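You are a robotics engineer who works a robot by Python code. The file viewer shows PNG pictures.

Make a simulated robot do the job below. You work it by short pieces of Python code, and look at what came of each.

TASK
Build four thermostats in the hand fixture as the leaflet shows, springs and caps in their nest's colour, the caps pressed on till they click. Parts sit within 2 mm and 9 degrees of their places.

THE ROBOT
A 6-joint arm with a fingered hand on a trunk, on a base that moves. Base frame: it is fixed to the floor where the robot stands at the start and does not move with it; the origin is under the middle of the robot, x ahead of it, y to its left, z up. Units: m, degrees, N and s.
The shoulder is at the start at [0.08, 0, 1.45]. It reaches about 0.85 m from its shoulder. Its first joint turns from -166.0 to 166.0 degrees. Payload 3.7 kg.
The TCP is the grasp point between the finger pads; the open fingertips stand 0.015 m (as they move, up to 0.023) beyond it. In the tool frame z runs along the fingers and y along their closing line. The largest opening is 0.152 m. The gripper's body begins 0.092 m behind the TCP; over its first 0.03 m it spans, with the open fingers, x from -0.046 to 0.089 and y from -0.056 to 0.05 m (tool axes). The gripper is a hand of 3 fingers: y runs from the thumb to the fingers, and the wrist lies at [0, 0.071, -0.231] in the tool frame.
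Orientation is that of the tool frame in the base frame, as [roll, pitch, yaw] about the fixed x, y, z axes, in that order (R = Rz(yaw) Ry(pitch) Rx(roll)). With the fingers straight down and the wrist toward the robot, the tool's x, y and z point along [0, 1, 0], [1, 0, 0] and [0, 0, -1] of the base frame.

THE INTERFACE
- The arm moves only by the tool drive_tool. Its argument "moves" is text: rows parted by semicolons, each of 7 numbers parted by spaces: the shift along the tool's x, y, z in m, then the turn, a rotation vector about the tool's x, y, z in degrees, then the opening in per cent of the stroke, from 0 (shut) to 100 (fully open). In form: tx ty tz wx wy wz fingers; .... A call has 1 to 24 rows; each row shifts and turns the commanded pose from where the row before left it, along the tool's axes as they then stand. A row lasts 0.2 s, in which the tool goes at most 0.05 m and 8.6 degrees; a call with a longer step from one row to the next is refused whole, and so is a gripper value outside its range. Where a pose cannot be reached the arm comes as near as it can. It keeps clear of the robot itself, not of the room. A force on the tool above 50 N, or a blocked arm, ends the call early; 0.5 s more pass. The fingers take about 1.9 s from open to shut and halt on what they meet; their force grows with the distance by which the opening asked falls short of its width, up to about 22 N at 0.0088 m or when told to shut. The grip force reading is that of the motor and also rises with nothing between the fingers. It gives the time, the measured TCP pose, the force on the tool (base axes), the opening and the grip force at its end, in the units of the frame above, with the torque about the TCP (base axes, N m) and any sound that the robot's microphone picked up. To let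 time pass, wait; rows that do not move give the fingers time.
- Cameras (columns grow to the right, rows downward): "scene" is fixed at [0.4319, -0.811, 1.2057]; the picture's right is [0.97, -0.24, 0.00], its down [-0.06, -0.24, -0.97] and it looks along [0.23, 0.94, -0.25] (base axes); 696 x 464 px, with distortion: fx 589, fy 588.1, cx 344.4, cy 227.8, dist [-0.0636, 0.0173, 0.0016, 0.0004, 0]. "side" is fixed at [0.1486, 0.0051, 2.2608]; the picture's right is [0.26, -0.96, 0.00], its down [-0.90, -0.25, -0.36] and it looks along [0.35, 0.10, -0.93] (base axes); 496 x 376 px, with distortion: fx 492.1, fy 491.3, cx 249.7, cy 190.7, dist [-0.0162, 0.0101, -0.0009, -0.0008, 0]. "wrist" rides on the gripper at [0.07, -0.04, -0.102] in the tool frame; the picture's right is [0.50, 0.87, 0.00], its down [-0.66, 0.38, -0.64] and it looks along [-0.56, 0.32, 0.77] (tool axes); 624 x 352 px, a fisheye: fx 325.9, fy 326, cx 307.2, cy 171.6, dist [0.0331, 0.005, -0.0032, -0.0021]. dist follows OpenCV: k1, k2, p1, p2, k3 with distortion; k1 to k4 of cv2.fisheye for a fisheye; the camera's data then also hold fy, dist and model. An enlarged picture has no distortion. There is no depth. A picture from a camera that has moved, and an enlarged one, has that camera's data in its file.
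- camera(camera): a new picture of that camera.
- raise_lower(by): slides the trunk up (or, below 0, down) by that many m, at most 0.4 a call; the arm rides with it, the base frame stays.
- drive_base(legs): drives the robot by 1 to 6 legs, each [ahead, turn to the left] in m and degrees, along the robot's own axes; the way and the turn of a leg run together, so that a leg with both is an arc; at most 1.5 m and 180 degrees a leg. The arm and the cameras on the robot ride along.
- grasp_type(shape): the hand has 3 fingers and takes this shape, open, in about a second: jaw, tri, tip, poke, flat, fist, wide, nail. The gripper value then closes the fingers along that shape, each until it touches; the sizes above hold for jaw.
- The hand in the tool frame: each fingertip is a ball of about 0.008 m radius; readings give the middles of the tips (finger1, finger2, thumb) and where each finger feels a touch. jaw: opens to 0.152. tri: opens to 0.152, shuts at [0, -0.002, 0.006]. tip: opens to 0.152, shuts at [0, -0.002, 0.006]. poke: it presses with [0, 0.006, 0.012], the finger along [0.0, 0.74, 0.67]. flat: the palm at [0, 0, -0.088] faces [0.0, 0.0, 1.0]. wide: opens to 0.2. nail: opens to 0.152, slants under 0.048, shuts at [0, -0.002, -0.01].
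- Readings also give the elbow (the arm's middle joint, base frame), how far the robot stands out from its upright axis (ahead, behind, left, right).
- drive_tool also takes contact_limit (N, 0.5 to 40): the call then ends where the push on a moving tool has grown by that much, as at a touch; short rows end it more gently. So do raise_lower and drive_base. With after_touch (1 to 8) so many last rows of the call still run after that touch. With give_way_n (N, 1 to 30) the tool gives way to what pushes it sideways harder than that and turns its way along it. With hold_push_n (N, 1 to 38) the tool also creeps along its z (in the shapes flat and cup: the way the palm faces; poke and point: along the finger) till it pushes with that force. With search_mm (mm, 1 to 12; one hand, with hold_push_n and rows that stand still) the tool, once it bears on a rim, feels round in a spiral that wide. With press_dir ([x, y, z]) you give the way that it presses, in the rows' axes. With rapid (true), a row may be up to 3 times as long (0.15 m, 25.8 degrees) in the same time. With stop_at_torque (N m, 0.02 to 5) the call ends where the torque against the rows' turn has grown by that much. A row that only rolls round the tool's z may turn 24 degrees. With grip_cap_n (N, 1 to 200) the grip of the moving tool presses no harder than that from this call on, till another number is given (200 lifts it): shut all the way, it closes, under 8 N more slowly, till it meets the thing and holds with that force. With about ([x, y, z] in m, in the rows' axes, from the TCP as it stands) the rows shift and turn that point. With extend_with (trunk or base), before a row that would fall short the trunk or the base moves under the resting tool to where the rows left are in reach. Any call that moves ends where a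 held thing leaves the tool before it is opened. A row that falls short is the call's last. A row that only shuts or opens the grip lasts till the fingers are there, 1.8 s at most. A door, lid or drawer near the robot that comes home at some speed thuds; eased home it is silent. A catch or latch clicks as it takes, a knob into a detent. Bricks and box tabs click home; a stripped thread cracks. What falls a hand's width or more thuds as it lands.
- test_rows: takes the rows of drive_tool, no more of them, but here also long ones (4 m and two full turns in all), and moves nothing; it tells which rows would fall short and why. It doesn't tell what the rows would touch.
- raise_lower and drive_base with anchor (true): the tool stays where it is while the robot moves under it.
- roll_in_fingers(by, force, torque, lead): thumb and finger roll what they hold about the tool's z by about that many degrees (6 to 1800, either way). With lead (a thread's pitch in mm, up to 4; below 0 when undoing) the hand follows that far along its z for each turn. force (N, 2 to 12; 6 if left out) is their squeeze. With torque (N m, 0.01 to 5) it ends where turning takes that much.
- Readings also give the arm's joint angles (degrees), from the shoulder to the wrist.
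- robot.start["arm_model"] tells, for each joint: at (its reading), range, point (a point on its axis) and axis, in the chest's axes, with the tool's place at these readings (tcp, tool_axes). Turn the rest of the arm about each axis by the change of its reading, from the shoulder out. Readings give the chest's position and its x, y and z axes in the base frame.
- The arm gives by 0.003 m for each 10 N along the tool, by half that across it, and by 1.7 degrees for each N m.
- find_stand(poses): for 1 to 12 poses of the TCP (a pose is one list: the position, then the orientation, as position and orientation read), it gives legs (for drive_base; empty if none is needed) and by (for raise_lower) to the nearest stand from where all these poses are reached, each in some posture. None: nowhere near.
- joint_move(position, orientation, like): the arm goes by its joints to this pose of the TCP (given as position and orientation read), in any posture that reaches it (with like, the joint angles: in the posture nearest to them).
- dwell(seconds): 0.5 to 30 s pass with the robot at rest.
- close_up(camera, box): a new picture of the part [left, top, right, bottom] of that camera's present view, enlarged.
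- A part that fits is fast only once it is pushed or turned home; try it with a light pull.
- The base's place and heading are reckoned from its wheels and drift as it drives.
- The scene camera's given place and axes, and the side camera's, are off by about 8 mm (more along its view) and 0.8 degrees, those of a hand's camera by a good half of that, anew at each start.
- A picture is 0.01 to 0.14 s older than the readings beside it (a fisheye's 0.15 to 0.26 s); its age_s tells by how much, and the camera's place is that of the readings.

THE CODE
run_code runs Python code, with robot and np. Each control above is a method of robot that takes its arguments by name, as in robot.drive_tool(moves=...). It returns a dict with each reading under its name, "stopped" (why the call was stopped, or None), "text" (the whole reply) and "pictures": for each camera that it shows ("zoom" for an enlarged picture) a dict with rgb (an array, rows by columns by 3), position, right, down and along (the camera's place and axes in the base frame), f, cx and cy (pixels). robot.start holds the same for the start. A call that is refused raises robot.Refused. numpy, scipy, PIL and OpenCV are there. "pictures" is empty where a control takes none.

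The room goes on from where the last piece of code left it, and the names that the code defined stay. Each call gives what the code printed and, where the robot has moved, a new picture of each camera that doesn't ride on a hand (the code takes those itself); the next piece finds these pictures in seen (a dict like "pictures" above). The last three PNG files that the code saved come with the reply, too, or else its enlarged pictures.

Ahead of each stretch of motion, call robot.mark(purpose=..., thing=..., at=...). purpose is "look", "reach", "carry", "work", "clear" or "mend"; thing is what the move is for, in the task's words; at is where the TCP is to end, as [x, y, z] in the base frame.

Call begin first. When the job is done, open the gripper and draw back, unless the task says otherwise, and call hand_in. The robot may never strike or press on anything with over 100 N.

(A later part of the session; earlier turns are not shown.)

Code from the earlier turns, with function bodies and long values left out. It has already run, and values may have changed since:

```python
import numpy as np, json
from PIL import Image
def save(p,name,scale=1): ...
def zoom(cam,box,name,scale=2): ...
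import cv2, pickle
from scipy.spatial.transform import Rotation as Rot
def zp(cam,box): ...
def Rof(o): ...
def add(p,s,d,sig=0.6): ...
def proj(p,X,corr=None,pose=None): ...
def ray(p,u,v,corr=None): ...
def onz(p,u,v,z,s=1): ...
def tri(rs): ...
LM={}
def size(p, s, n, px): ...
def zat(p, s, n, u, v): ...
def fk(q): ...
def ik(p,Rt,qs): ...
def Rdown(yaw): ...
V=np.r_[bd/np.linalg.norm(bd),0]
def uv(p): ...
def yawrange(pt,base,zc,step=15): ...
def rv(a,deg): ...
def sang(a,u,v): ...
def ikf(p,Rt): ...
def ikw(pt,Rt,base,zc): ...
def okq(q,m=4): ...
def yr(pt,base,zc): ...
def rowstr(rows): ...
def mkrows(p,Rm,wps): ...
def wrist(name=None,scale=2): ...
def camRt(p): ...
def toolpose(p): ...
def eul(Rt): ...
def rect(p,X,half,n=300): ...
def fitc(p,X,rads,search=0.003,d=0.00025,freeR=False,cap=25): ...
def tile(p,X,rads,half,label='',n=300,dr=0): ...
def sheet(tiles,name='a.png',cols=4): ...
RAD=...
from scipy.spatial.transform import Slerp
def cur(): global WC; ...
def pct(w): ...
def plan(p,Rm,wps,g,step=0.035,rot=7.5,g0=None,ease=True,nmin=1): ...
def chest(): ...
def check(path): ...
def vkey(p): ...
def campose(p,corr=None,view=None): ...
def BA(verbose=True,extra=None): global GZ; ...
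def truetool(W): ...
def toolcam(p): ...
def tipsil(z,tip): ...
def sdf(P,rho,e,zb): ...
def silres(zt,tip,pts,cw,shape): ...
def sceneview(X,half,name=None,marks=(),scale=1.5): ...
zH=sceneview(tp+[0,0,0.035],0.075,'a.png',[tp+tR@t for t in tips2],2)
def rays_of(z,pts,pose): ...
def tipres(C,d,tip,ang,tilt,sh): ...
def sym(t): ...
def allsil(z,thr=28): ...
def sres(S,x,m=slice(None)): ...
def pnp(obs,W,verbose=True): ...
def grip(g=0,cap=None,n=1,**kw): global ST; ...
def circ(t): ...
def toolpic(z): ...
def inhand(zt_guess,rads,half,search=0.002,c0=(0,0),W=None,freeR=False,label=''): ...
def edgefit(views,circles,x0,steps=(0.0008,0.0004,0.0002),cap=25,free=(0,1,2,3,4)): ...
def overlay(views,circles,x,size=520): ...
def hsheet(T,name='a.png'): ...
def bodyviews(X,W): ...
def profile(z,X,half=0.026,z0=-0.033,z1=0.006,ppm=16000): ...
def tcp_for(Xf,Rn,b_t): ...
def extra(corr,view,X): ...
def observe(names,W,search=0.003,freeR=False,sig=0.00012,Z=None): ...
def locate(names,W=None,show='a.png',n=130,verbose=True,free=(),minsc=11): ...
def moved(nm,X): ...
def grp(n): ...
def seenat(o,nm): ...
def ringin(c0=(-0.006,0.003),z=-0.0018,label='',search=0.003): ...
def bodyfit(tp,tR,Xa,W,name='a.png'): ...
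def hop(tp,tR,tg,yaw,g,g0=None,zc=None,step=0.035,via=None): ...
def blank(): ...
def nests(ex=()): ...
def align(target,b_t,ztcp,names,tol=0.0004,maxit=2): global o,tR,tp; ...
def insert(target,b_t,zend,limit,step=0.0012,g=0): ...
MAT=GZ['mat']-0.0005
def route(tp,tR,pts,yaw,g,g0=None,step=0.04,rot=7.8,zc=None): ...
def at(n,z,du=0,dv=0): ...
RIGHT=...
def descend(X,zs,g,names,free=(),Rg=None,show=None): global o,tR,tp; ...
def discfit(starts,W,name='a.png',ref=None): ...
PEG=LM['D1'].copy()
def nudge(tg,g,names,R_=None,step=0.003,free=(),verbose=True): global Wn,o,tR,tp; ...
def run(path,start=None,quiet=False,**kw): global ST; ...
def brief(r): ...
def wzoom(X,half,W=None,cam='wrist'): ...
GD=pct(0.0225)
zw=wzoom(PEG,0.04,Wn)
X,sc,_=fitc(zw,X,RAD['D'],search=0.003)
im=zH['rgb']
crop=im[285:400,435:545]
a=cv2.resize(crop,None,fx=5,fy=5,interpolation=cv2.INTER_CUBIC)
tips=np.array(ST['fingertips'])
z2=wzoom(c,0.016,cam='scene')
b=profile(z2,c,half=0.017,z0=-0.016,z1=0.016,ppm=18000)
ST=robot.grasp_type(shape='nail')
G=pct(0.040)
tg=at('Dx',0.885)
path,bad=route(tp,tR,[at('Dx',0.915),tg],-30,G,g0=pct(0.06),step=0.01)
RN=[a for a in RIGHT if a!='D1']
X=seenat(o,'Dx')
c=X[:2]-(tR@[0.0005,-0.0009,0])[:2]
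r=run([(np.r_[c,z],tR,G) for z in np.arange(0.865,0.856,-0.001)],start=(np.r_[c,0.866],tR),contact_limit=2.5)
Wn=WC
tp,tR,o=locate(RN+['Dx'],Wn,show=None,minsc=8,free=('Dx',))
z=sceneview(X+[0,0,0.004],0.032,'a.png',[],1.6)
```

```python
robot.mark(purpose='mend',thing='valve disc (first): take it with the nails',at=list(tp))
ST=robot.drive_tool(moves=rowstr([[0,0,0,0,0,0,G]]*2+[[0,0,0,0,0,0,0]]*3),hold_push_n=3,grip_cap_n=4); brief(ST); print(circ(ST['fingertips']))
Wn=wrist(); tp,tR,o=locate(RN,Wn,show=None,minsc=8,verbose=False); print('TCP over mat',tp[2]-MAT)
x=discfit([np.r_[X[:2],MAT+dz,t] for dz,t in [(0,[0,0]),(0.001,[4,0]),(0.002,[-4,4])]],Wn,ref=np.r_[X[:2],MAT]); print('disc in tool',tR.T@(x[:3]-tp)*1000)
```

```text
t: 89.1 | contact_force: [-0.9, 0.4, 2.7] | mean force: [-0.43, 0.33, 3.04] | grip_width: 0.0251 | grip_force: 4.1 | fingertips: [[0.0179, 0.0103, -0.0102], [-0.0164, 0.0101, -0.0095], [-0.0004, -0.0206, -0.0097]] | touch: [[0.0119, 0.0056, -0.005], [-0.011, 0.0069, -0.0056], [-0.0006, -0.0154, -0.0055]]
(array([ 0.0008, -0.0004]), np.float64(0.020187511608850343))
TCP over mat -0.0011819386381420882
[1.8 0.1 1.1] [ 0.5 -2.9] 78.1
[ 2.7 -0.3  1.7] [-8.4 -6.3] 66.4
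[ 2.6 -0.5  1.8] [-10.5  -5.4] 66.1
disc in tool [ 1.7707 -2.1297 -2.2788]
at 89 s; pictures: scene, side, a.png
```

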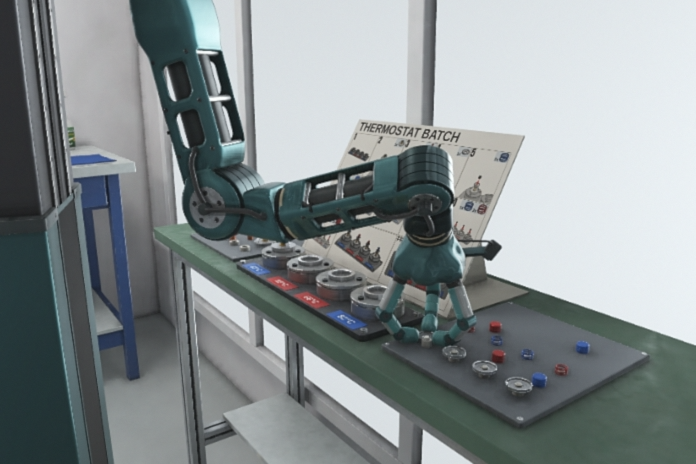

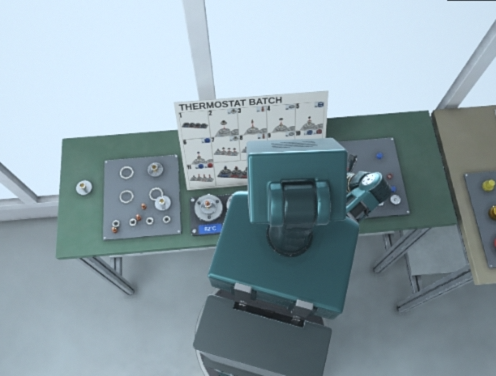

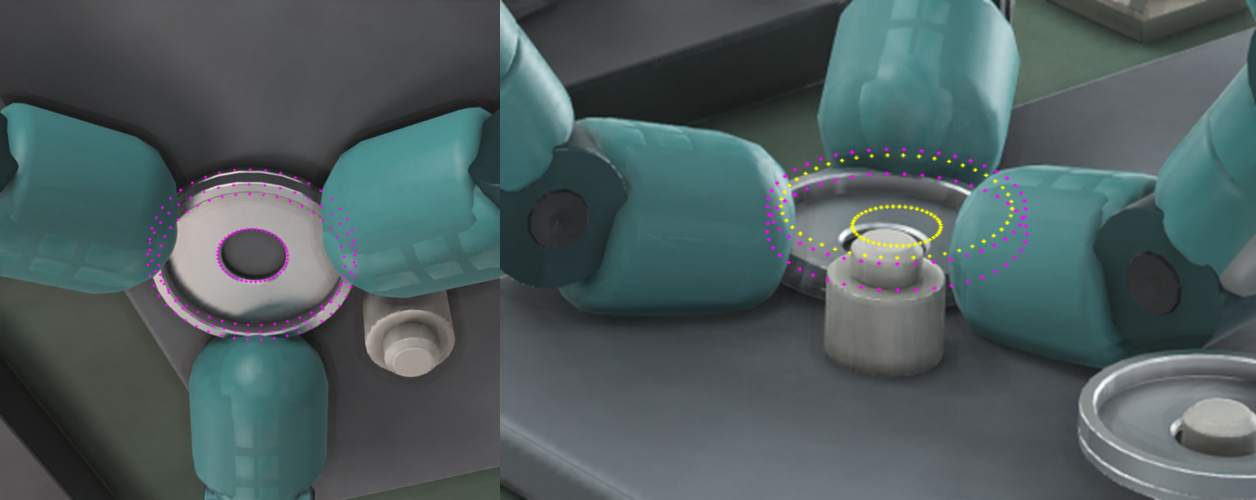

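```python
robot.mark(purpose='mend',thing='valve disc (first): lift',at=list(tp+[0,0,0.006]))
r=run([(tp+[0,0,dz],tR,0) for dz in (0.004,0.008,0.008)],start=(tp,tR)); print(circ(r['fingertips'])); Wn=WC
tp,tR,o=locate(RN,Wn,show=None,minsc=8,verbose=False); print('TCP over mat',tp[2]-MAT)
z=sceneview(X+[0,0,0.004],0.028,None,[]); zw=wzoom(X,0.034,Wn); hsheet([cv2.resize(zw['rgb'],(500,500)),cv2.resize(z['rgb'],(756,500))])
```

```text
t: 89.9 | contact_force: [-0.4, -0.7, -0.2] | grip_width: 0.0247 | grip_force: 3.9 | fingertips: [[0.0177, 0.009, -0.0113], [-0.0174, 0.01, -0.0114], [-0.0004, -0.0206, -0.0097]] | touch: [[0.012, 0.0049, -0.0038], [-0.0127, 0.0059, -0.0036], [-0.0007, -0.017, -0.0031]]
(array([-0.0001, -0.0004]), np.float64(0.020172386111763942))
TCP over mat 0.003374631026399455
at 90 s; pictures: scene, side, a.png
```

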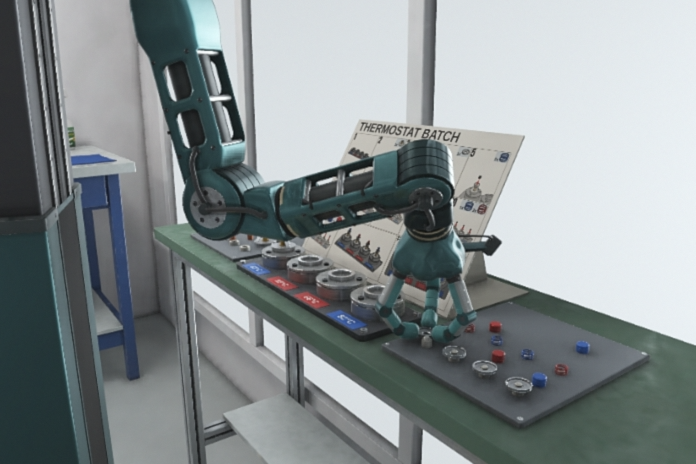

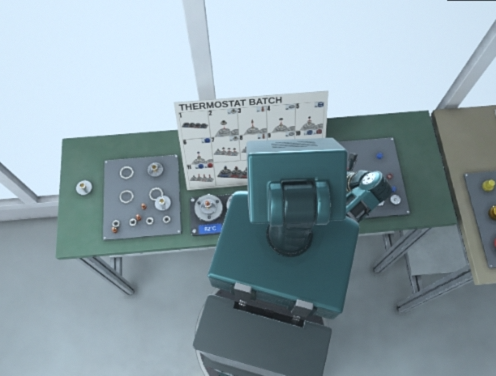

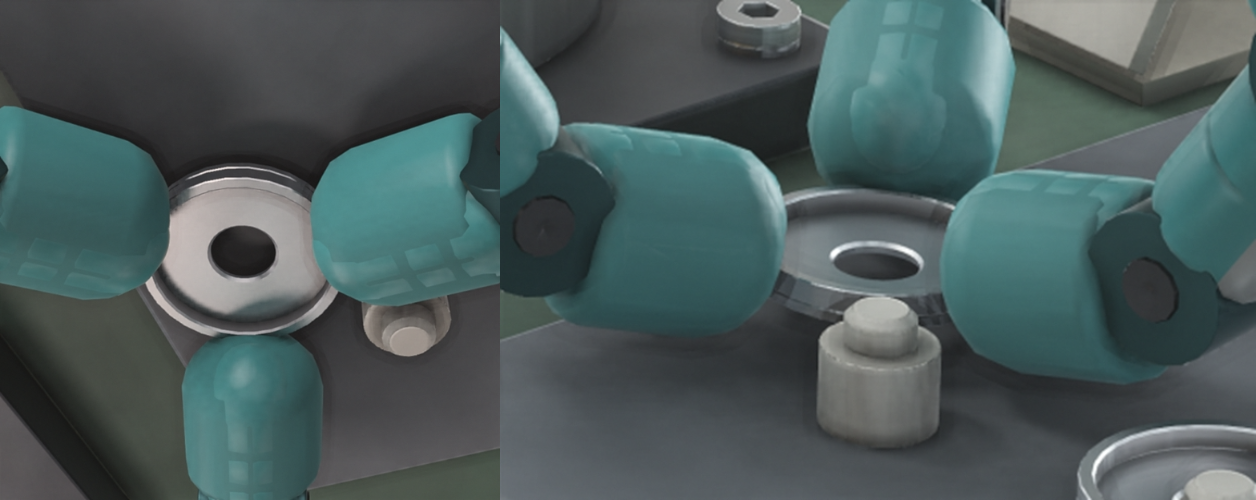

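```python
HOLE=[(0.0049,0,0)]
Xa,i0=inhand(-0.0026,HOLE,0.02,label='hole',c0=(0.0005,-0.001),W=Wn)
ST=robot.dwell(seconds=1.0); brief(ST); Wn=wrist()
Xa,i1=inhand(-0.0026,HOLE,0.02,label='hole',c0=(0.0005,-0.001),W=Wn)
tp,tR,o=locate(RN,Wn,show=None,minsc=8,verbose=False); print('TCP over mat',tp[2]-MAT)
DC=[(0.0143,0.0042,(0,1)),(0.0128,0.0042,(0,1)),(0.0049,0.0017,(0,1)),(0.0144,0.0011,(0,1))]
x=discfit([np.r_[tp+tR@(Xa+[0,0,0.0017]),t] for t in ([0,0],[3,0],[-3,3])],Wn,ref=np.r_[X[:2],MAT]); print('disc in tool',tR.T@(x[:3]-tp)*1000)
```

```text
hole in tool mm [ 1.24 -2.59 -2.6 ] score 24.5 dr 0.00
t: 90.9 | contact_force: [0.1, 0.0, 0.1] | mean force: [0.06, -0.18, -0.23] | grip_width: 0.0247 | grip_force: 4.4 | fingertips: [[0.0177, 0.009, -0.0113], [-0.0174, 0.01, -0.0114], [-0.0004, -0.0206, -0.0097]] | touch: [[0.0133, 0.0043, -0.0033], [-0.013, 0.005, -0.0033], [-0.0007, -0.0166, -0.0028]]
hole in tool mm [ 1.24 -2.59 -2.6 ] score 24.3 dr 0.00
TCP over mat 0.004765729486993275
[0.3 0.8 4.4] [-0.3  1.5] 108.7
[ 5.3  0.6 10.3] [-25.9  -0.8] 95.5
[ 5.3  0.6 10.3] [-25.9  -0.8] 95.4
disc in tool [ 0.2124 -2.044   0.4087]
at 91 s; pictures: scene, side, a.png
```

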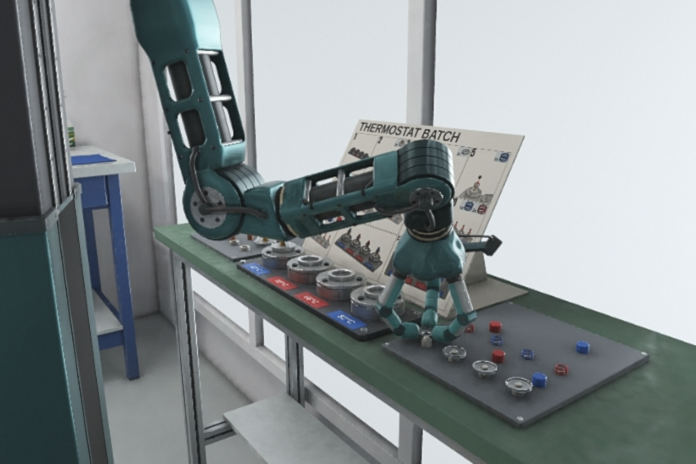

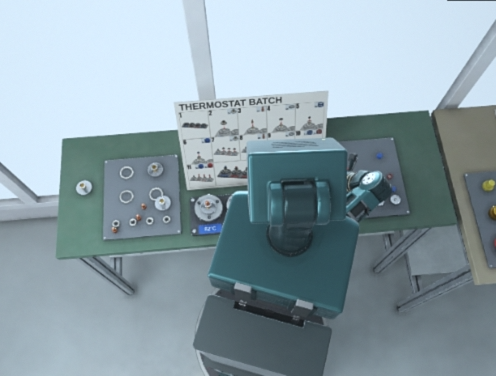

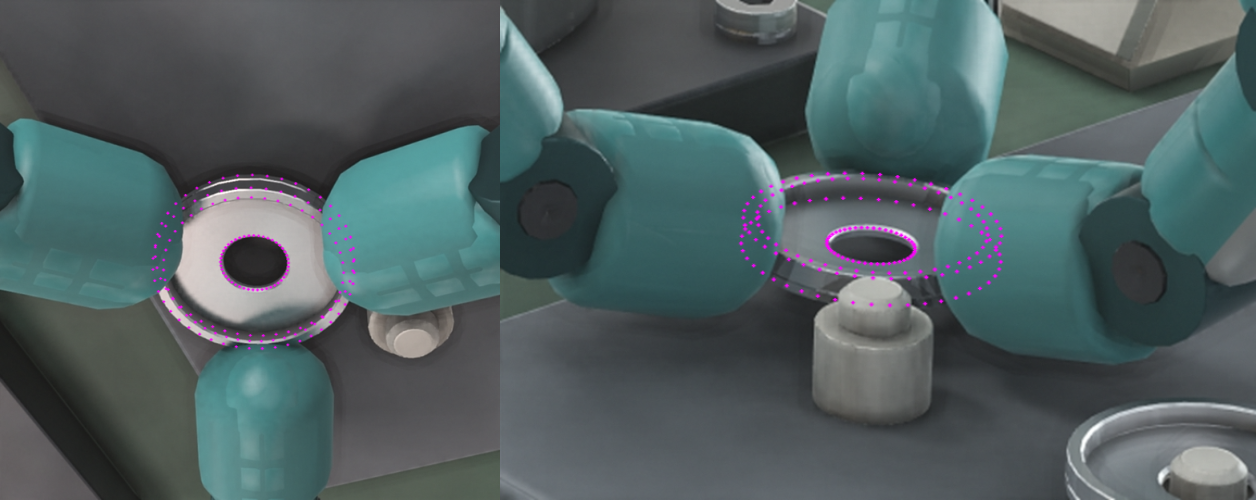

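```python
def glide(tp,tR,pts,yaw,g,g0=None,step=0.026,ramp=4,rot=7.0,zc=None,still=1):
    """like route, with rounded corners and a soft start and stop"""
    fine,_=route(tp,tR,pts,yaw,g,step=0.002,rot=0.002/step*rot,zc=zc) if False else (None,None)
    import io,contextlib
    with contextlib.redirect_stdout(io.StringIO()):
        _c=globals()['check']; globals()['check']=lambda p:[]
        try: fine,_=route(tp,tR,pts,yaw,g,step=step/10,rot=rot/10,zc=zc)
        finally: globals()['check']=_c
    P=np.array([tp]+[f[0] for f in fine]); RR=Rot.from_matrix(np.array([tR]+[f[1] for f in fine])); m=len(P)-1; L=m/10
    n=int(np.ceil(L+ramp)); w=np.array([min(1,(k+0.6)/(ramp+0.6),(n-1-k+0.6)/(ramp+0.6)) for k in range(n)])
    while w.sum()<L: n+=1; w=np.array([min(1,(k+0.6)/(ramp+0.6),(n-1-k+0.6)/(ramp+0.6)) for k in range(n)])
    tt=np.minimum(np.cumsum(w)/w.sum()*m,m); sl=Slerp(np.arange(m+1),RR)
    Q=np.array([[np.interp(t,np.arange(m+1),P[:,i]) for i in range(3)] for t in np.r_[0,tt]]); Q[1:-1]=0.5*Q[1:-1]+0.25*(Q[:-2]+Q[2:])
    path=[(Q[k+1],sl(t).as_matrix(),g if g0 is None else g0+(g-g0)*min(1,(k+1)/max(1,n-3))) for k,t in enumerate(tt)]
    path+=[path[-1]]*still; bad=check(path)
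    if bad: print('CHECK',bad)
    return path,bad
b_t=tR.T@(x[:3]-tp); Rn=Rdown(-8); tg=tcp_for(LM['P1']+[0,0,0.004],Rn,b_t); print(tg)
path,bad=glide(tp,tR,[tp+[0,0,0.022],at('Dx',0.905,0,0.015),at('N4',0.912),at('N3',0.915),at('N2',0.94),np.r_[(tg-0.035*V)[:2],0.949],np.r_[tg[:2],0.947],tg],-8,0,step=0.024,ramp=3); print(len(path)); assert not bad and len(path)<=24
robot.mark(purpose='carry',thing='valve disc (first)',at=list(np.r_[tg[:2],0.921]))
r=run(path,start=(tp,tR)); Wn=WC
NM=nests(('N1',)); tp,tR,o=locate(NM,Wn,show=None,minsc=8,verbose=False)
x=discfit([np.r_[tp+tR@b_t,t] for t in ([0,0],[-3,3],[3,-3])],Wn,ref=LM['P1']); print('disc in tool',tR.T@(x[:3]-tp)*1000)
```

```text
[0.591  0.2488 0.9427]
23
t: 92.3 | contact_force: [0.1, -0.5, -0.3] | grip_width: 0.0127 | grip_force: 0.1 | fingertips: [[0.0117, 0.0073, -0.0092], [-0.0122, 0.0069, -0.0097], [0.0002, -0.0149, -0.0098]] | stopped in row 5: the held thing left the tool; the commanded pose is now the measured one
[ 131.  -357.4  -32.5] [-18.2  11.7] 51.7
[ 131.  -357.4  -32.5] [-18.2  11.6] 51.7
[ 131.  -357.4  -32.5] [-18.2  11.7] 51.7
disc in tool [ -2.0391  -1.5677 -11.4443]
at 93 s; pictures: scene, side, a.png
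```

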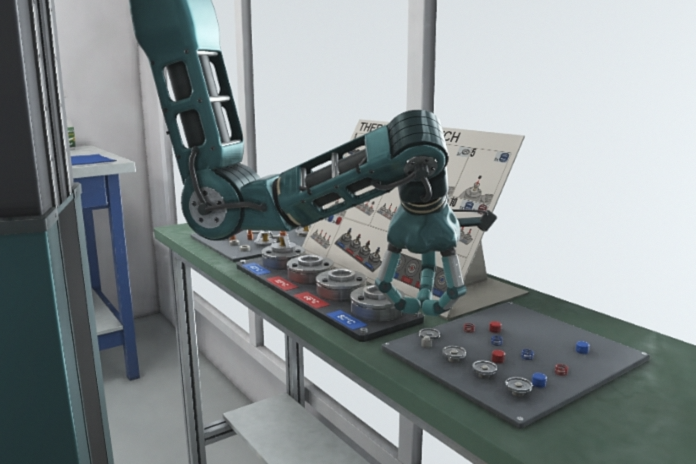

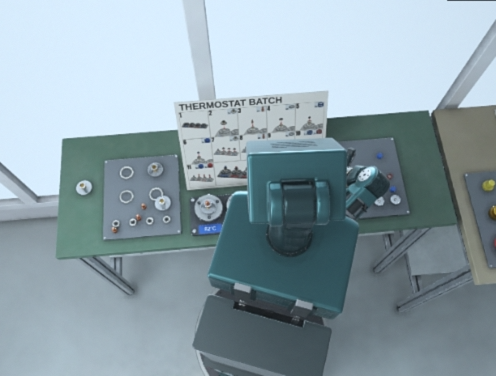

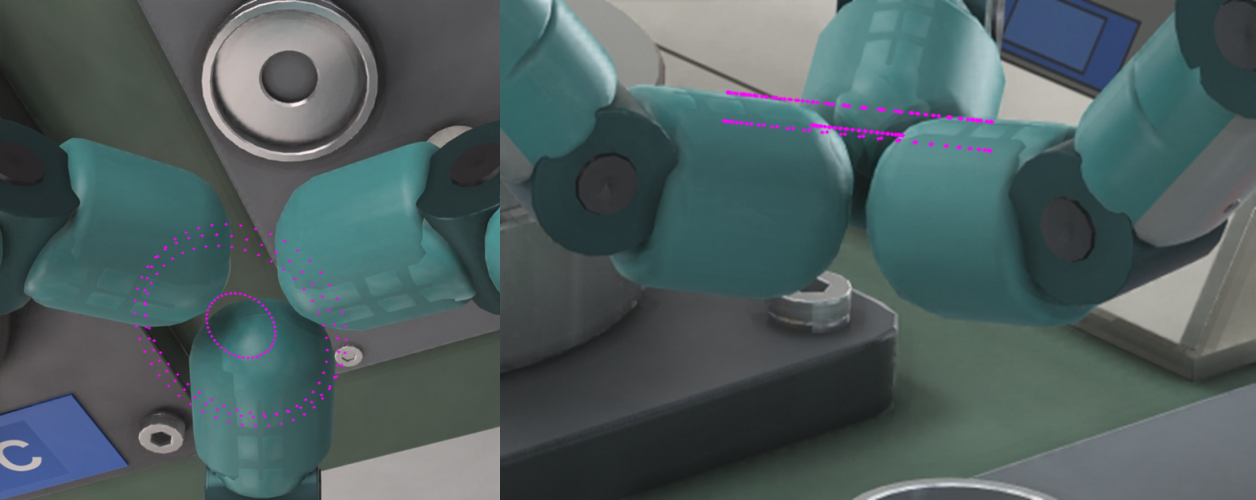

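```python
Wn=wrist(); tp,tR,o=locate(RN,Wn,show=None,minsc=8)
zw=wzoom(LM['Dx'],0.03,Wn); X,sc,_=fitc(zw,LM['Dx'],RAD['D'],search=0.012); print(X,uv(X),sc,(X-LM['Dx'])*1000,'peg dir',np.degrees(np.arctan2(*(PEG-X)[1::-1])),np.linalg.norm((PEG-X)[:2])); LM['Dx']=X
a=rect(zw,np.r_[X[:2],MAT],0.03,400)
# fingertip outline in the nail shape, end-on and in profile
tips=np.array(ST['fingertips']); c=tp+tR@tips[1]; z2=wzoom(c,0.018,cam='scene'); b=profile(z2,c,half=0.02,z0=-0.0145,z1=0.014,ppm=14000)
hsheet([a,cv2.resize(b,(560,400))]); print(tips,eul(tR))
```

```text
tool [ 0.7235 -0.109   0.8942] [179.83  -0.07 -31.08] vs reading [-0.2  2.  -0.2] resid {'D2': (-0.1, -0.1), 'D3': (0.0, 0.0), 'mRnl': (0.1, -0.1), 'FRf': (-0.0, 0.0), 'FRn': (0.0, 0.1), 'n4a': (-0.0, 0.1), 'N3': (0.0, -0.0)}
[ 0.7348 -0.1124  0.8623] [ 0.649  -0.3624  0.8623] 47.126694 [7.6176 6.7852 0.    ] peg dir -119.77800332337075 0.03369593508870626
[[ 0.0117  0.0073 -0.0092]
 [-0.0122  0.0069 -0.0097]
 [ 0.0002 -0.0149 -0.0098]] [179.8306  -0.066  -31.0791]
at 93 s; pictures: a.png
```

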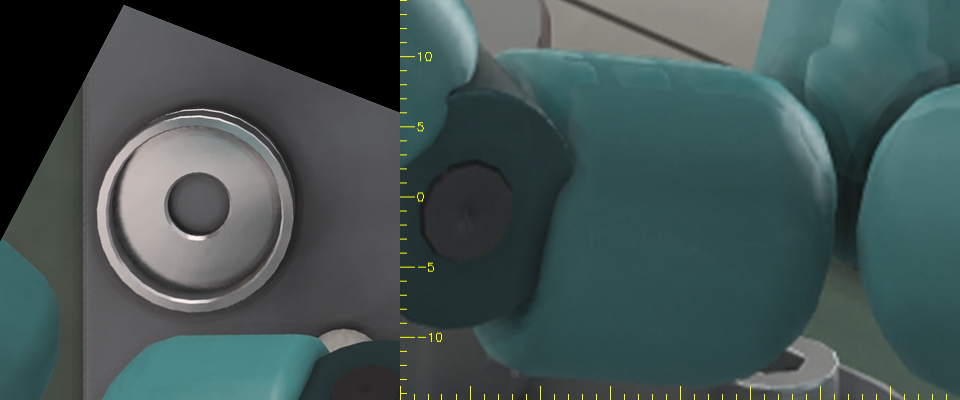

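```python
import inspect
W=wrist(); Image.fromarray(W['rgb']).resize((1248,704),Image.LANCZOS).save('w.png')
z=sceneview(LM['Dx']+[0,0,0.015],0.06,'s.png')
zw=wzoom(LM['Dx'],0.05,W); Image.fromarray(zw['rgb']).resize((zw['rgb'].shape[1]*2,zw['rgb'].shape[0]*2),Image.LANCZOS).save('z.png')
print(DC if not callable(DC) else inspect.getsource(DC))
```

```text
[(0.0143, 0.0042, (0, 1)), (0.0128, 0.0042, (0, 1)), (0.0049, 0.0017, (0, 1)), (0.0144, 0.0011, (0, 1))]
at 93 s; pictures: w.png, s.png, z.png
```

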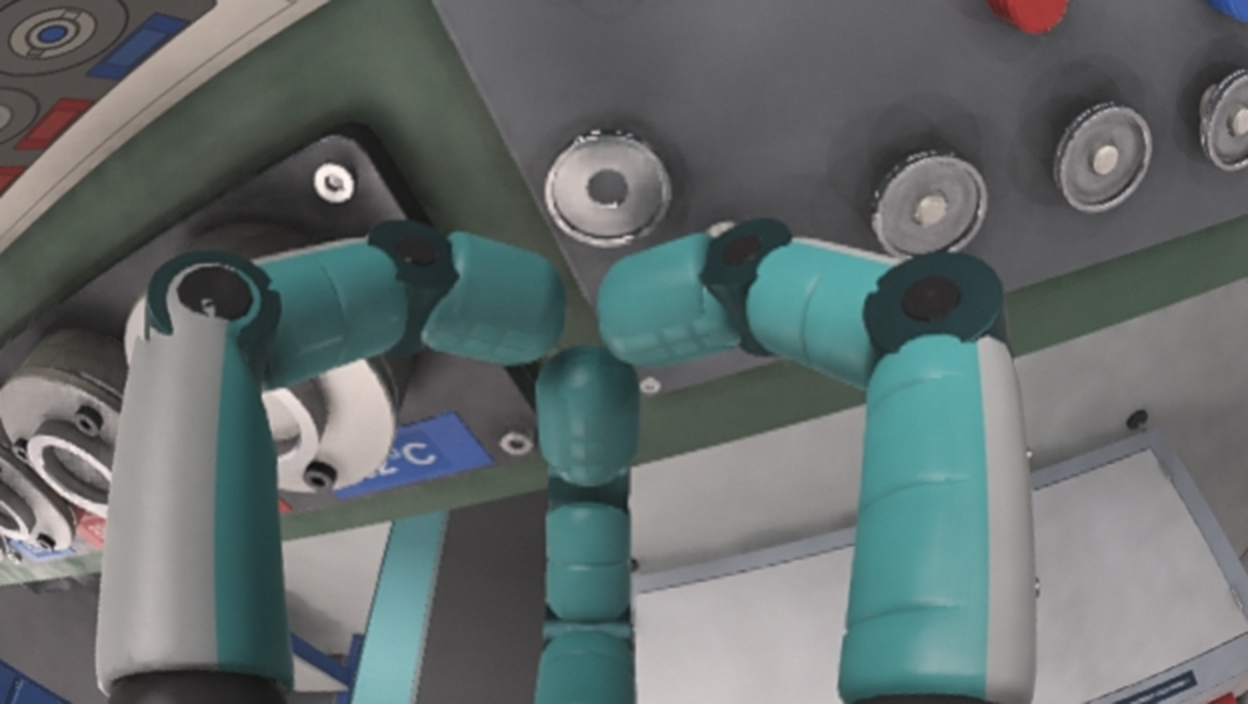

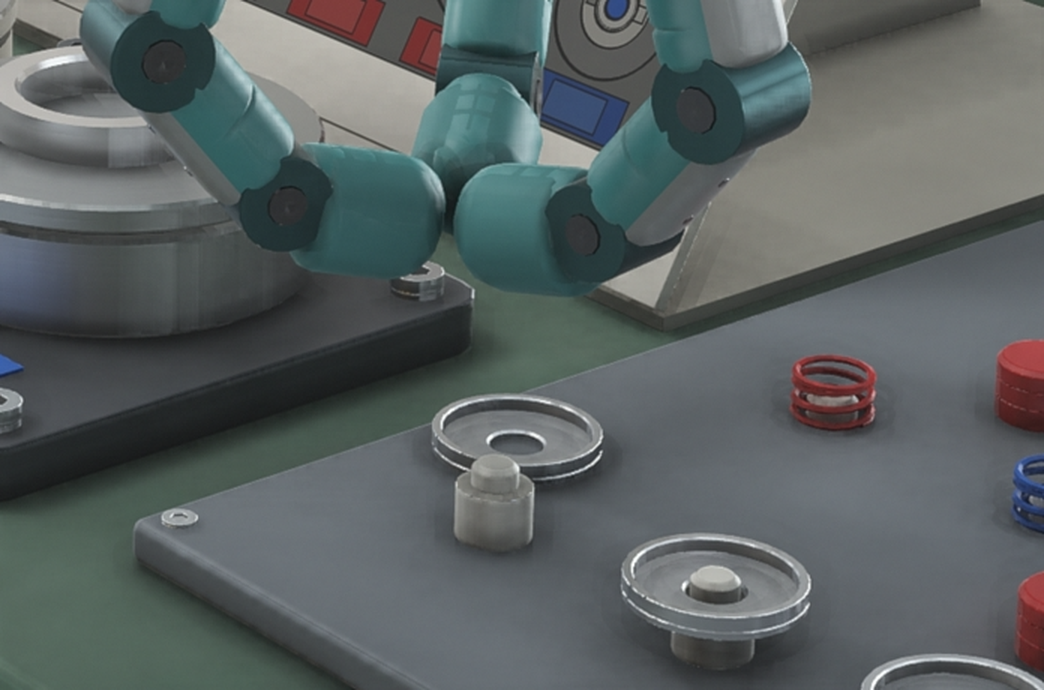

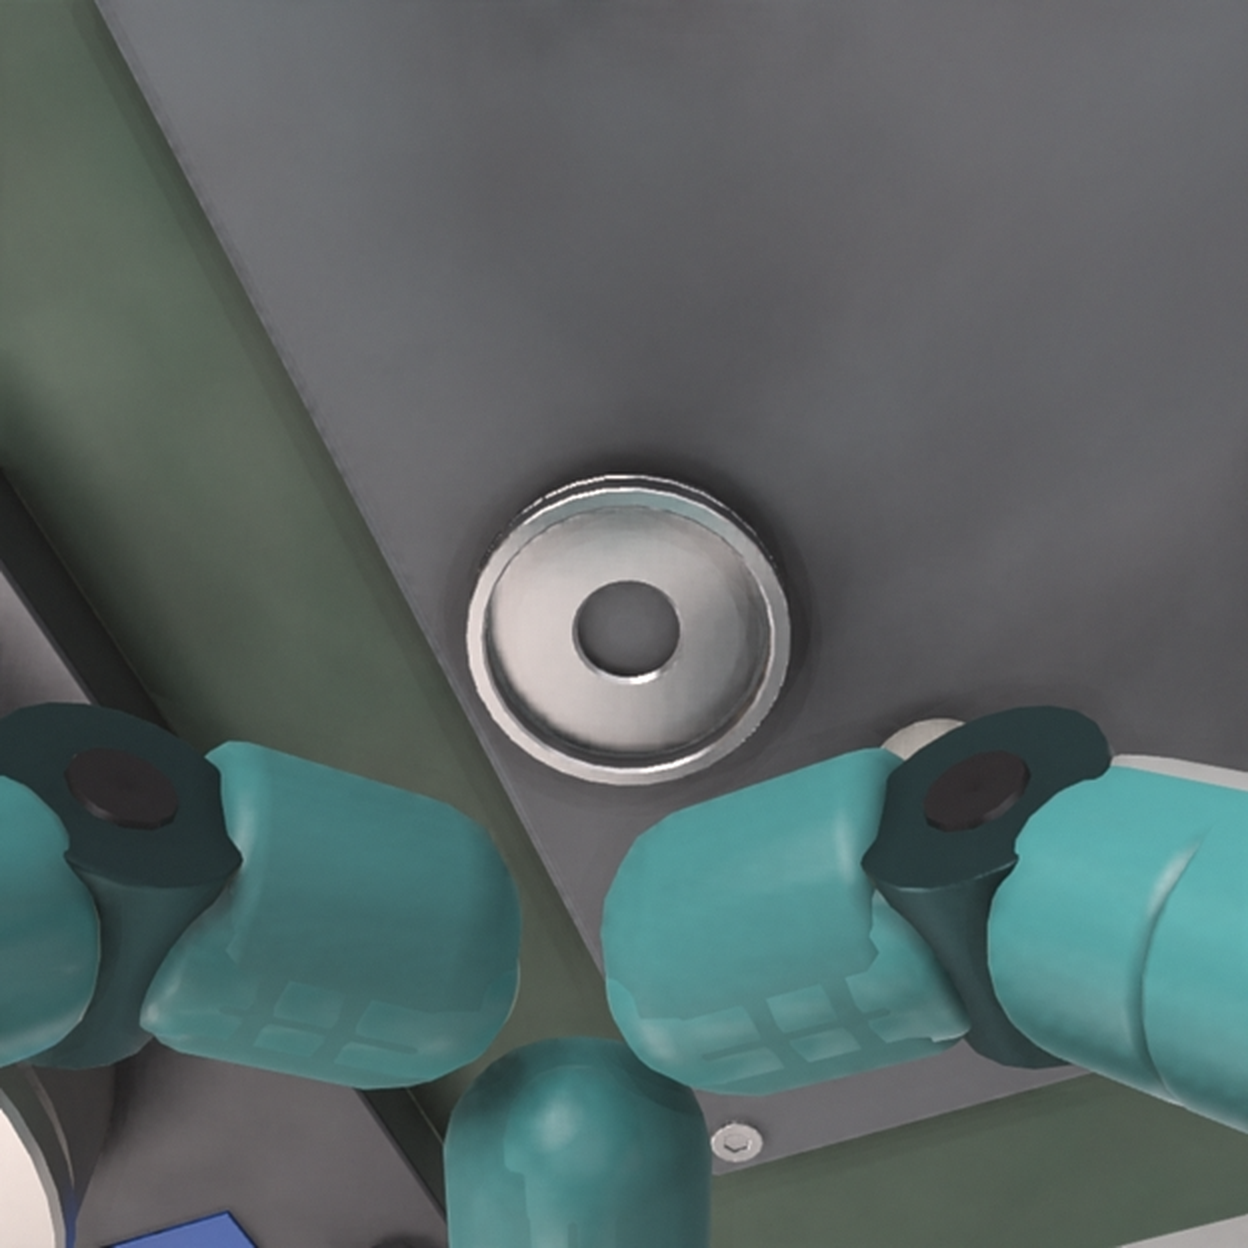

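```python
import linecache
for p_,R_,g_ in path[:10]: print(p_.round(4),eul(R_).round(1),g_)
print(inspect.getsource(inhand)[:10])
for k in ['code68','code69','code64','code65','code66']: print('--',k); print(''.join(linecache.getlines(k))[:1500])
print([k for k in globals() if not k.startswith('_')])
```

```text
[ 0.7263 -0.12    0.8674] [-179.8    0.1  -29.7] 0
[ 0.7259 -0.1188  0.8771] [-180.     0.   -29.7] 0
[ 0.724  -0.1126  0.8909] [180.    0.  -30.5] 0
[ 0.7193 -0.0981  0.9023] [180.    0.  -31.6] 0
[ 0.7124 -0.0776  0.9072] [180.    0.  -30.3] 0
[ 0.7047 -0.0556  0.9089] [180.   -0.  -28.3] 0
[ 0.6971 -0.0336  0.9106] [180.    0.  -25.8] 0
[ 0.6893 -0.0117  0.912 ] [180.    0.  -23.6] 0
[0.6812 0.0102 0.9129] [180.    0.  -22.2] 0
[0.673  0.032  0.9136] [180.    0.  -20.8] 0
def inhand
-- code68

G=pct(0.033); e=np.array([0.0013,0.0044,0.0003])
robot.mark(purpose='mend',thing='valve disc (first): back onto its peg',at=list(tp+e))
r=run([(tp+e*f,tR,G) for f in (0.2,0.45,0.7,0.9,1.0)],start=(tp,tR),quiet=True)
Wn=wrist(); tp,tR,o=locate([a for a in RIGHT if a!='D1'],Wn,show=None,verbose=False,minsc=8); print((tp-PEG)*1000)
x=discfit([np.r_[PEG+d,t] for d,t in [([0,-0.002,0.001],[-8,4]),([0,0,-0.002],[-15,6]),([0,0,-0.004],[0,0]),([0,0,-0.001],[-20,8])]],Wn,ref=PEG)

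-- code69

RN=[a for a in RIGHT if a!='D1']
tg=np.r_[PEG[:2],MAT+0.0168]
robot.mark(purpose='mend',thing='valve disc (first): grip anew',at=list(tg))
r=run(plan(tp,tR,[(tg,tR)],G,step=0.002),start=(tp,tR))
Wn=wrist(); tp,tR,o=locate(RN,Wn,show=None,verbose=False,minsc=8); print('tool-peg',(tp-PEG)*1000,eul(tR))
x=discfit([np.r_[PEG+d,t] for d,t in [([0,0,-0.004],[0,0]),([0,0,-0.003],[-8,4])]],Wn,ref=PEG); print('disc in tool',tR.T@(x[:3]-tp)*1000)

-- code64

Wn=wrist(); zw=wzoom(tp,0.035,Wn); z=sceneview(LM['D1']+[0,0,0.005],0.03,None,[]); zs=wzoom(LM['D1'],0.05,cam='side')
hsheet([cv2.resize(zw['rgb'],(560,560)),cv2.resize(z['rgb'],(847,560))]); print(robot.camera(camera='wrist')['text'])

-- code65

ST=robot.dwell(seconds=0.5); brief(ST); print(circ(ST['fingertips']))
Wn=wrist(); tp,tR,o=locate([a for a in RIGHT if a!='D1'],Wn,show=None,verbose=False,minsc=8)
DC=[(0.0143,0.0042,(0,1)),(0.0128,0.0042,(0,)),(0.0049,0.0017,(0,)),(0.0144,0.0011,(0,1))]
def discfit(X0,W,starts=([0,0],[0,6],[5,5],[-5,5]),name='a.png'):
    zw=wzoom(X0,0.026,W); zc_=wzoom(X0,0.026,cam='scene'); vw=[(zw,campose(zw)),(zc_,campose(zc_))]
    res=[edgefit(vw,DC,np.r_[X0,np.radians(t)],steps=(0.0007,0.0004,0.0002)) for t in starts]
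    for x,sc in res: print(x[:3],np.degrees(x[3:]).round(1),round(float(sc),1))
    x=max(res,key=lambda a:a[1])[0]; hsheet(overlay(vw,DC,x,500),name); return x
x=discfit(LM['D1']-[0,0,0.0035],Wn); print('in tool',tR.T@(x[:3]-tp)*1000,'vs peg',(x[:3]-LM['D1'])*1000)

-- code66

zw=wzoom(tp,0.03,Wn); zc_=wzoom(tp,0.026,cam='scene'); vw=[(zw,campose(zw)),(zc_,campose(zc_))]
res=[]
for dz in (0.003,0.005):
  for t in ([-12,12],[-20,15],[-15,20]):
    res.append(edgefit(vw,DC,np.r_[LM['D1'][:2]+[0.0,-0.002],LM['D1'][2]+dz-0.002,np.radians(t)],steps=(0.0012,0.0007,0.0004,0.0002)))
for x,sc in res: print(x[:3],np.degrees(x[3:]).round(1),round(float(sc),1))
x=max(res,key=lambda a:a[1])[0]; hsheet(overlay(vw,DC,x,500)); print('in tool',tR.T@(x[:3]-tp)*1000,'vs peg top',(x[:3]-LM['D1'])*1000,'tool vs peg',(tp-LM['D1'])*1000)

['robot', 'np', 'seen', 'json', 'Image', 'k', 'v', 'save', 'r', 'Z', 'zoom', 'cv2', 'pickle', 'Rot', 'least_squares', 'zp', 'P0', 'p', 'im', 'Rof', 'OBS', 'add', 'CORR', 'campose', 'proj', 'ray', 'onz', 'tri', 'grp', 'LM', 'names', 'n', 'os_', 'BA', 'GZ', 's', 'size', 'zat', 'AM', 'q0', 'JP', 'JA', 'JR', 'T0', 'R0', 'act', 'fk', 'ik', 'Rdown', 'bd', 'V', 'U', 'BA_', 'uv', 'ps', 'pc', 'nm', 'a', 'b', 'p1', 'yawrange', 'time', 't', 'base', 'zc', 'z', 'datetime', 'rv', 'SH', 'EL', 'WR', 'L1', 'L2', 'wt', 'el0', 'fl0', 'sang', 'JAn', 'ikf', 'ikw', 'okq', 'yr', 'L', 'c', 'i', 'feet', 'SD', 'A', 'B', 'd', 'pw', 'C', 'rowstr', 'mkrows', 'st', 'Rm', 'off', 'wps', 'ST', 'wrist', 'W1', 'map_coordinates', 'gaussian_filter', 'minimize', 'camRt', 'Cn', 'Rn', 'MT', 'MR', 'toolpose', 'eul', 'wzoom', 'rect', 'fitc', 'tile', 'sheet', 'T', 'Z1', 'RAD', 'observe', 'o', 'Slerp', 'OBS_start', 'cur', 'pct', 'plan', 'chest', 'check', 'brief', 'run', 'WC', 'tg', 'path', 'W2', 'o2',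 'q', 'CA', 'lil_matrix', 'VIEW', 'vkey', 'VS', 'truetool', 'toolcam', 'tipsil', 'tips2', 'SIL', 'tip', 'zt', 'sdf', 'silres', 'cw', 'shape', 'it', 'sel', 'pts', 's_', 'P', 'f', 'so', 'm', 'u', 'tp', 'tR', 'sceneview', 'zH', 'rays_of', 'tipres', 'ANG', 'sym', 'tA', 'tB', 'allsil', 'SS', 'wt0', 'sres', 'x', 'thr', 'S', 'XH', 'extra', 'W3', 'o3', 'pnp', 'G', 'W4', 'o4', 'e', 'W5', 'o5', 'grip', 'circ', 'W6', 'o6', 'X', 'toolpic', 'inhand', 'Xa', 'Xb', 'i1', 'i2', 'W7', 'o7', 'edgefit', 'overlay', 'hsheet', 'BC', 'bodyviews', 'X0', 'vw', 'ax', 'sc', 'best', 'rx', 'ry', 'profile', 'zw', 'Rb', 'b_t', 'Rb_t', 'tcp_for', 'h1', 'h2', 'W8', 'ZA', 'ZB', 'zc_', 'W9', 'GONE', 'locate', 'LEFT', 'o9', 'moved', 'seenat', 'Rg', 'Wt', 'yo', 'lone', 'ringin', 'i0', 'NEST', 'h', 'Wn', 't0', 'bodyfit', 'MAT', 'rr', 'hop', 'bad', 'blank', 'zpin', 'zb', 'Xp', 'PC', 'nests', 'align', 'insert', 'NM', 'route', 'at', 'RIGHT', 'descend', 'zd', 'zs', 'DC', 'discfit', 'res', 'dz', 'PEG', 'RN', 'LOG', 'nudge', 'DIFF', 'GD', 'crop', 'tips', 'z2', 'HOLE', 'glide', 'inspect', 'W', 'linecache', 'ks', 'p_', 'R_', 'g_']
at 93 s; pictures: none, as the robot has not moved
```

```python
print(tips,GD,HOLE,PEG,LM['Dx'],MAT)
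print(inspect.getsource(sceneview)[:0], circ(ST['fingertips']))
Wn=wrist(); tp,tR,o=locate(RN,Wn,show=None,minsc=8)
x=discfit([np.r_[LM['Dx'][:2],MAT,0,0]],Wn,ref=np.r_[LM['Dx'][:2],MAT])
print({k:(np.round(uv(LM[k]),4),round(LM[k][2],4)) for k in ('FRf','FRn','mRnl','mRfl','N4')})
print(yr(np.r_[LM['Dx'][:2],MAT],*chest()), yr(np.r_[PEG[:2],MAT+0.01],*chest()))
```

```text
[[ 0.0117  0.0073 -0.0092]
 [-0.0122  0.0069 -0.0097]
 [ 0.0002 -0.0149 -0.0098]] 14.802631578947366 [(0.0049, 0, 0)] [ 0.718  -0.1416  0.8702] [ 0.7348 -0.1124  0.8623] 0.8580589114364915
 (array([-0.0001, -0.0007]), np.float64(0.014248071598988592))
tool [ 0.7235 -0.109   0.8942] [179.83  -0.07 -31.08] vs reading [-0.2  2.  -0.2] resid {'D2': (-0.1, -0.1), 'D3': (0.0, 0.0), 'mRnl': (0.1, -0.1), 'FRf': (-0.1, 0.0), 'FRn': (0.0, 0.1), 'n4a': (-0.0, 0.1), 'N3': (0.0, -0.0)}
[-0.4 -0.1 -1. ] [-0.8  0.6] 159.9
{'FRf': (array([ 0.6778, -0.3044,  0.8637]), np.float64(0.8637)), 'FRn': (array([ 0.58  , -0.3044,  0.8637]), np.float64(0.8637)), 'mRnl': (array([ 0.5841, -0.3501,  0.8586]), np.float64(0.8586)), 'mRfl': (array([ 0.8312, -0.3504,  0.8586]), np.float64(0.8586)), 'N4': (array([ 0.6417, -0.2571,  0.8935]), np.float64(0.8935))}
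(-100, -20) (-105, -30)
at 93 s; pictures: a.png
```

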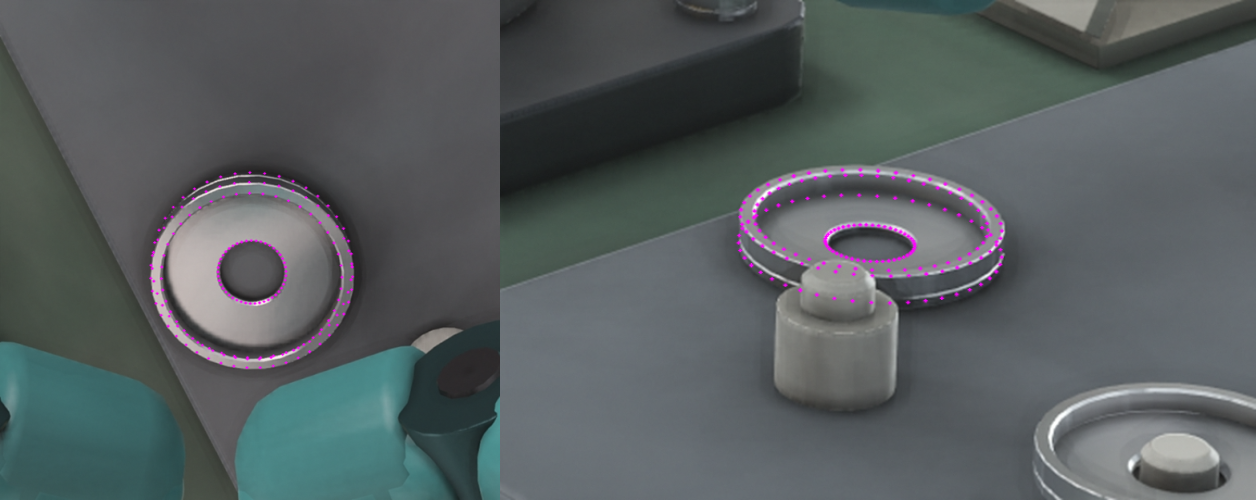

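```python
XD=np.r_[x[:2],MAT]; G=pct(0.038); Rg=Rdown(-30)
c_t=np.array([-0.0001,-0.0006,0])
tg=XD-Rg@c_t; tg[2]=MAT+0.006
robot.mark(purpose='mend',thing='valve disc (first): grip anew',at=list(np.r_[tg[:2],MAT]))
r=run(plan(tp,tR,[(np.r_[tg[:2],MAT+0.020],Rg),(tg,Rg)],G,step=0.009)+[(tg,Rg,G)],start=(tp,tR)); Wn=wrist()
tp,tR,o=locate(RN,Wn,show=None,minsc=8); print(circ(r['fingertips']),(tp-tg)*1000)
x=discfit([np.r_[XD,0,0]],Wn,ref=XD)
```

```text
t: 94.1 | contact_force: [0.1, -0.4, 0.2] | grip_width: 0.037 | grip_force: 0.2 | fingertips: [[0.0244, 0.0142, -0.0096], [-0.0235, 0.0131, -0.0097], [-0.0004, -0.0279, -0.0093]]
tool [ 0.7337 -0.1125  0.8643] [179.87  -0.02 -30.02] vs reading [-0.2  2.5  1.5] resid {'D3': (0.0, 0.0), 'S1': (-0.0, 0.1), 'CR2': (-0.1, -0.1), 'FRn': (0.1, 0.0), 'n4a': (-0.1, -0.0), 'n4b': (0.1, -0.2), 'N3': (-0.0, 0.1)}
(array([ 0.0008, -0.0002]), np.float64(0.02769066013263174)) [-0.4196  0.5345  0.2853]
[-0.2  0.  -0.9] [-0.2  1.7] 152.7
at 94 s; pictures: scene, side, a.png
```

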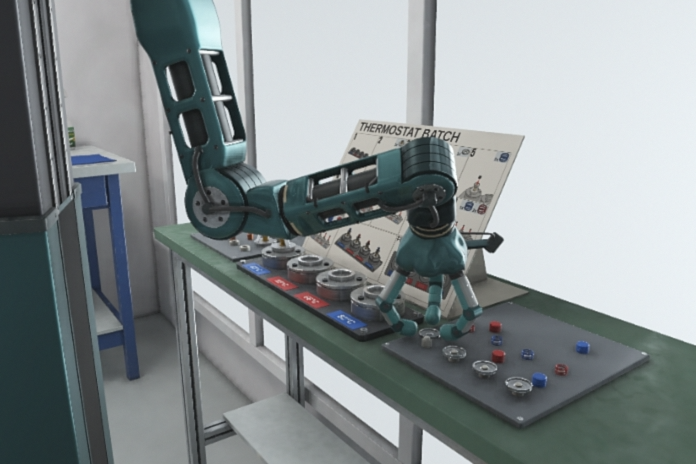

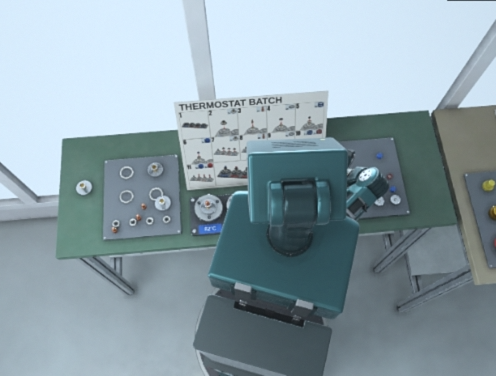

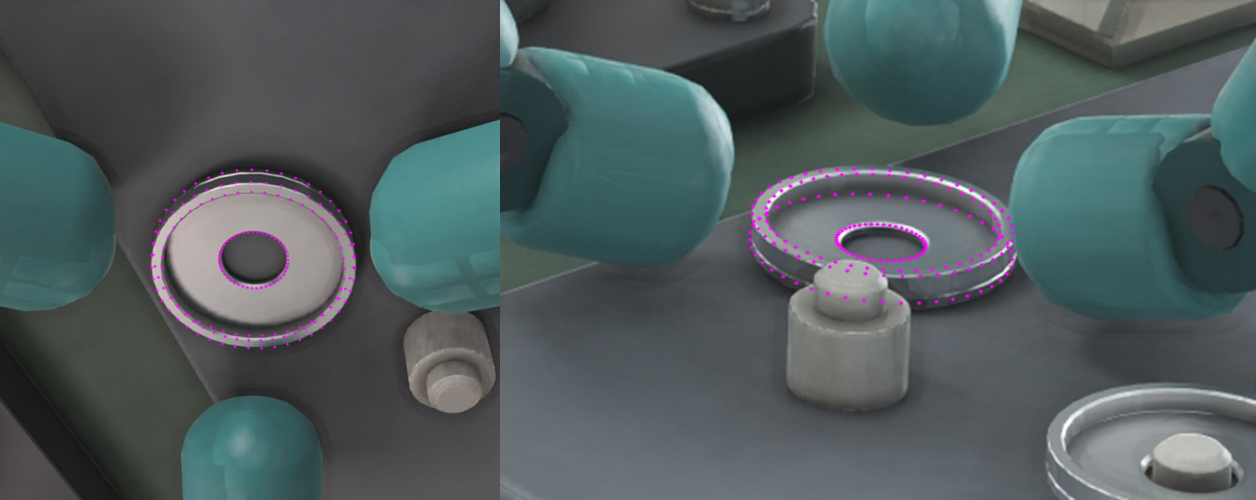

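```python
robot.mark(purpose='mend',thing='valve disc (first): grip anew',at=list(XD))
r=run([(np.r_[tp[:2]+[0.0002,-0.0001],MAT+dz],tR,G) for dz in (0.004,0.002,0.0005,-0.0005,-0.0013,-0.002,-0.0026)],start=(tp,tR),contact_limit=2.0)
Wn=wrist(); tp,tR,o=locate(RN,Wn,show=None,minsc=8); print((tp-XD)*1000)
x=discfit([np.r_[XD,0,0]],Wn,ref=XD)
```

```text
t: 96.3 | contact_force: [-0.2, 0.4, 0.3] | grip_width: 0.0375 | grip_force: 0.0 | fingertips: [[0.0244, 0.0142, -0.0096], [-0.0235, 0.0131, -0.0097], [-0.0004, -0.0279, -0.0093]] | stopped in row 7: the force on the tool changed by as much as was asked; the commanded pose now lies on the row's line, as far along as the tool got
tool [ 0.7338 -0.1129  0.8565] [179.92  -0.05 -30.05] vs reading [-0.3  3.   0.1] resid {'D3': (-0.0, -0.1), 'S1': (0.0, 0.0), 'CR2': (-0.2, -0.1), 'mRnl': (0.2, -0.3), 'FRn': (0.1, -0.0), 'n4a': (-0.1, -0.0), 'N3': (-0.0, 0.1)}
[-0.5151 -0.4593 -1.5742]
[-0. -0. -1.] [-0.5  0.5] 150.9
at 96 s; pictures: scene, side, a.png
```

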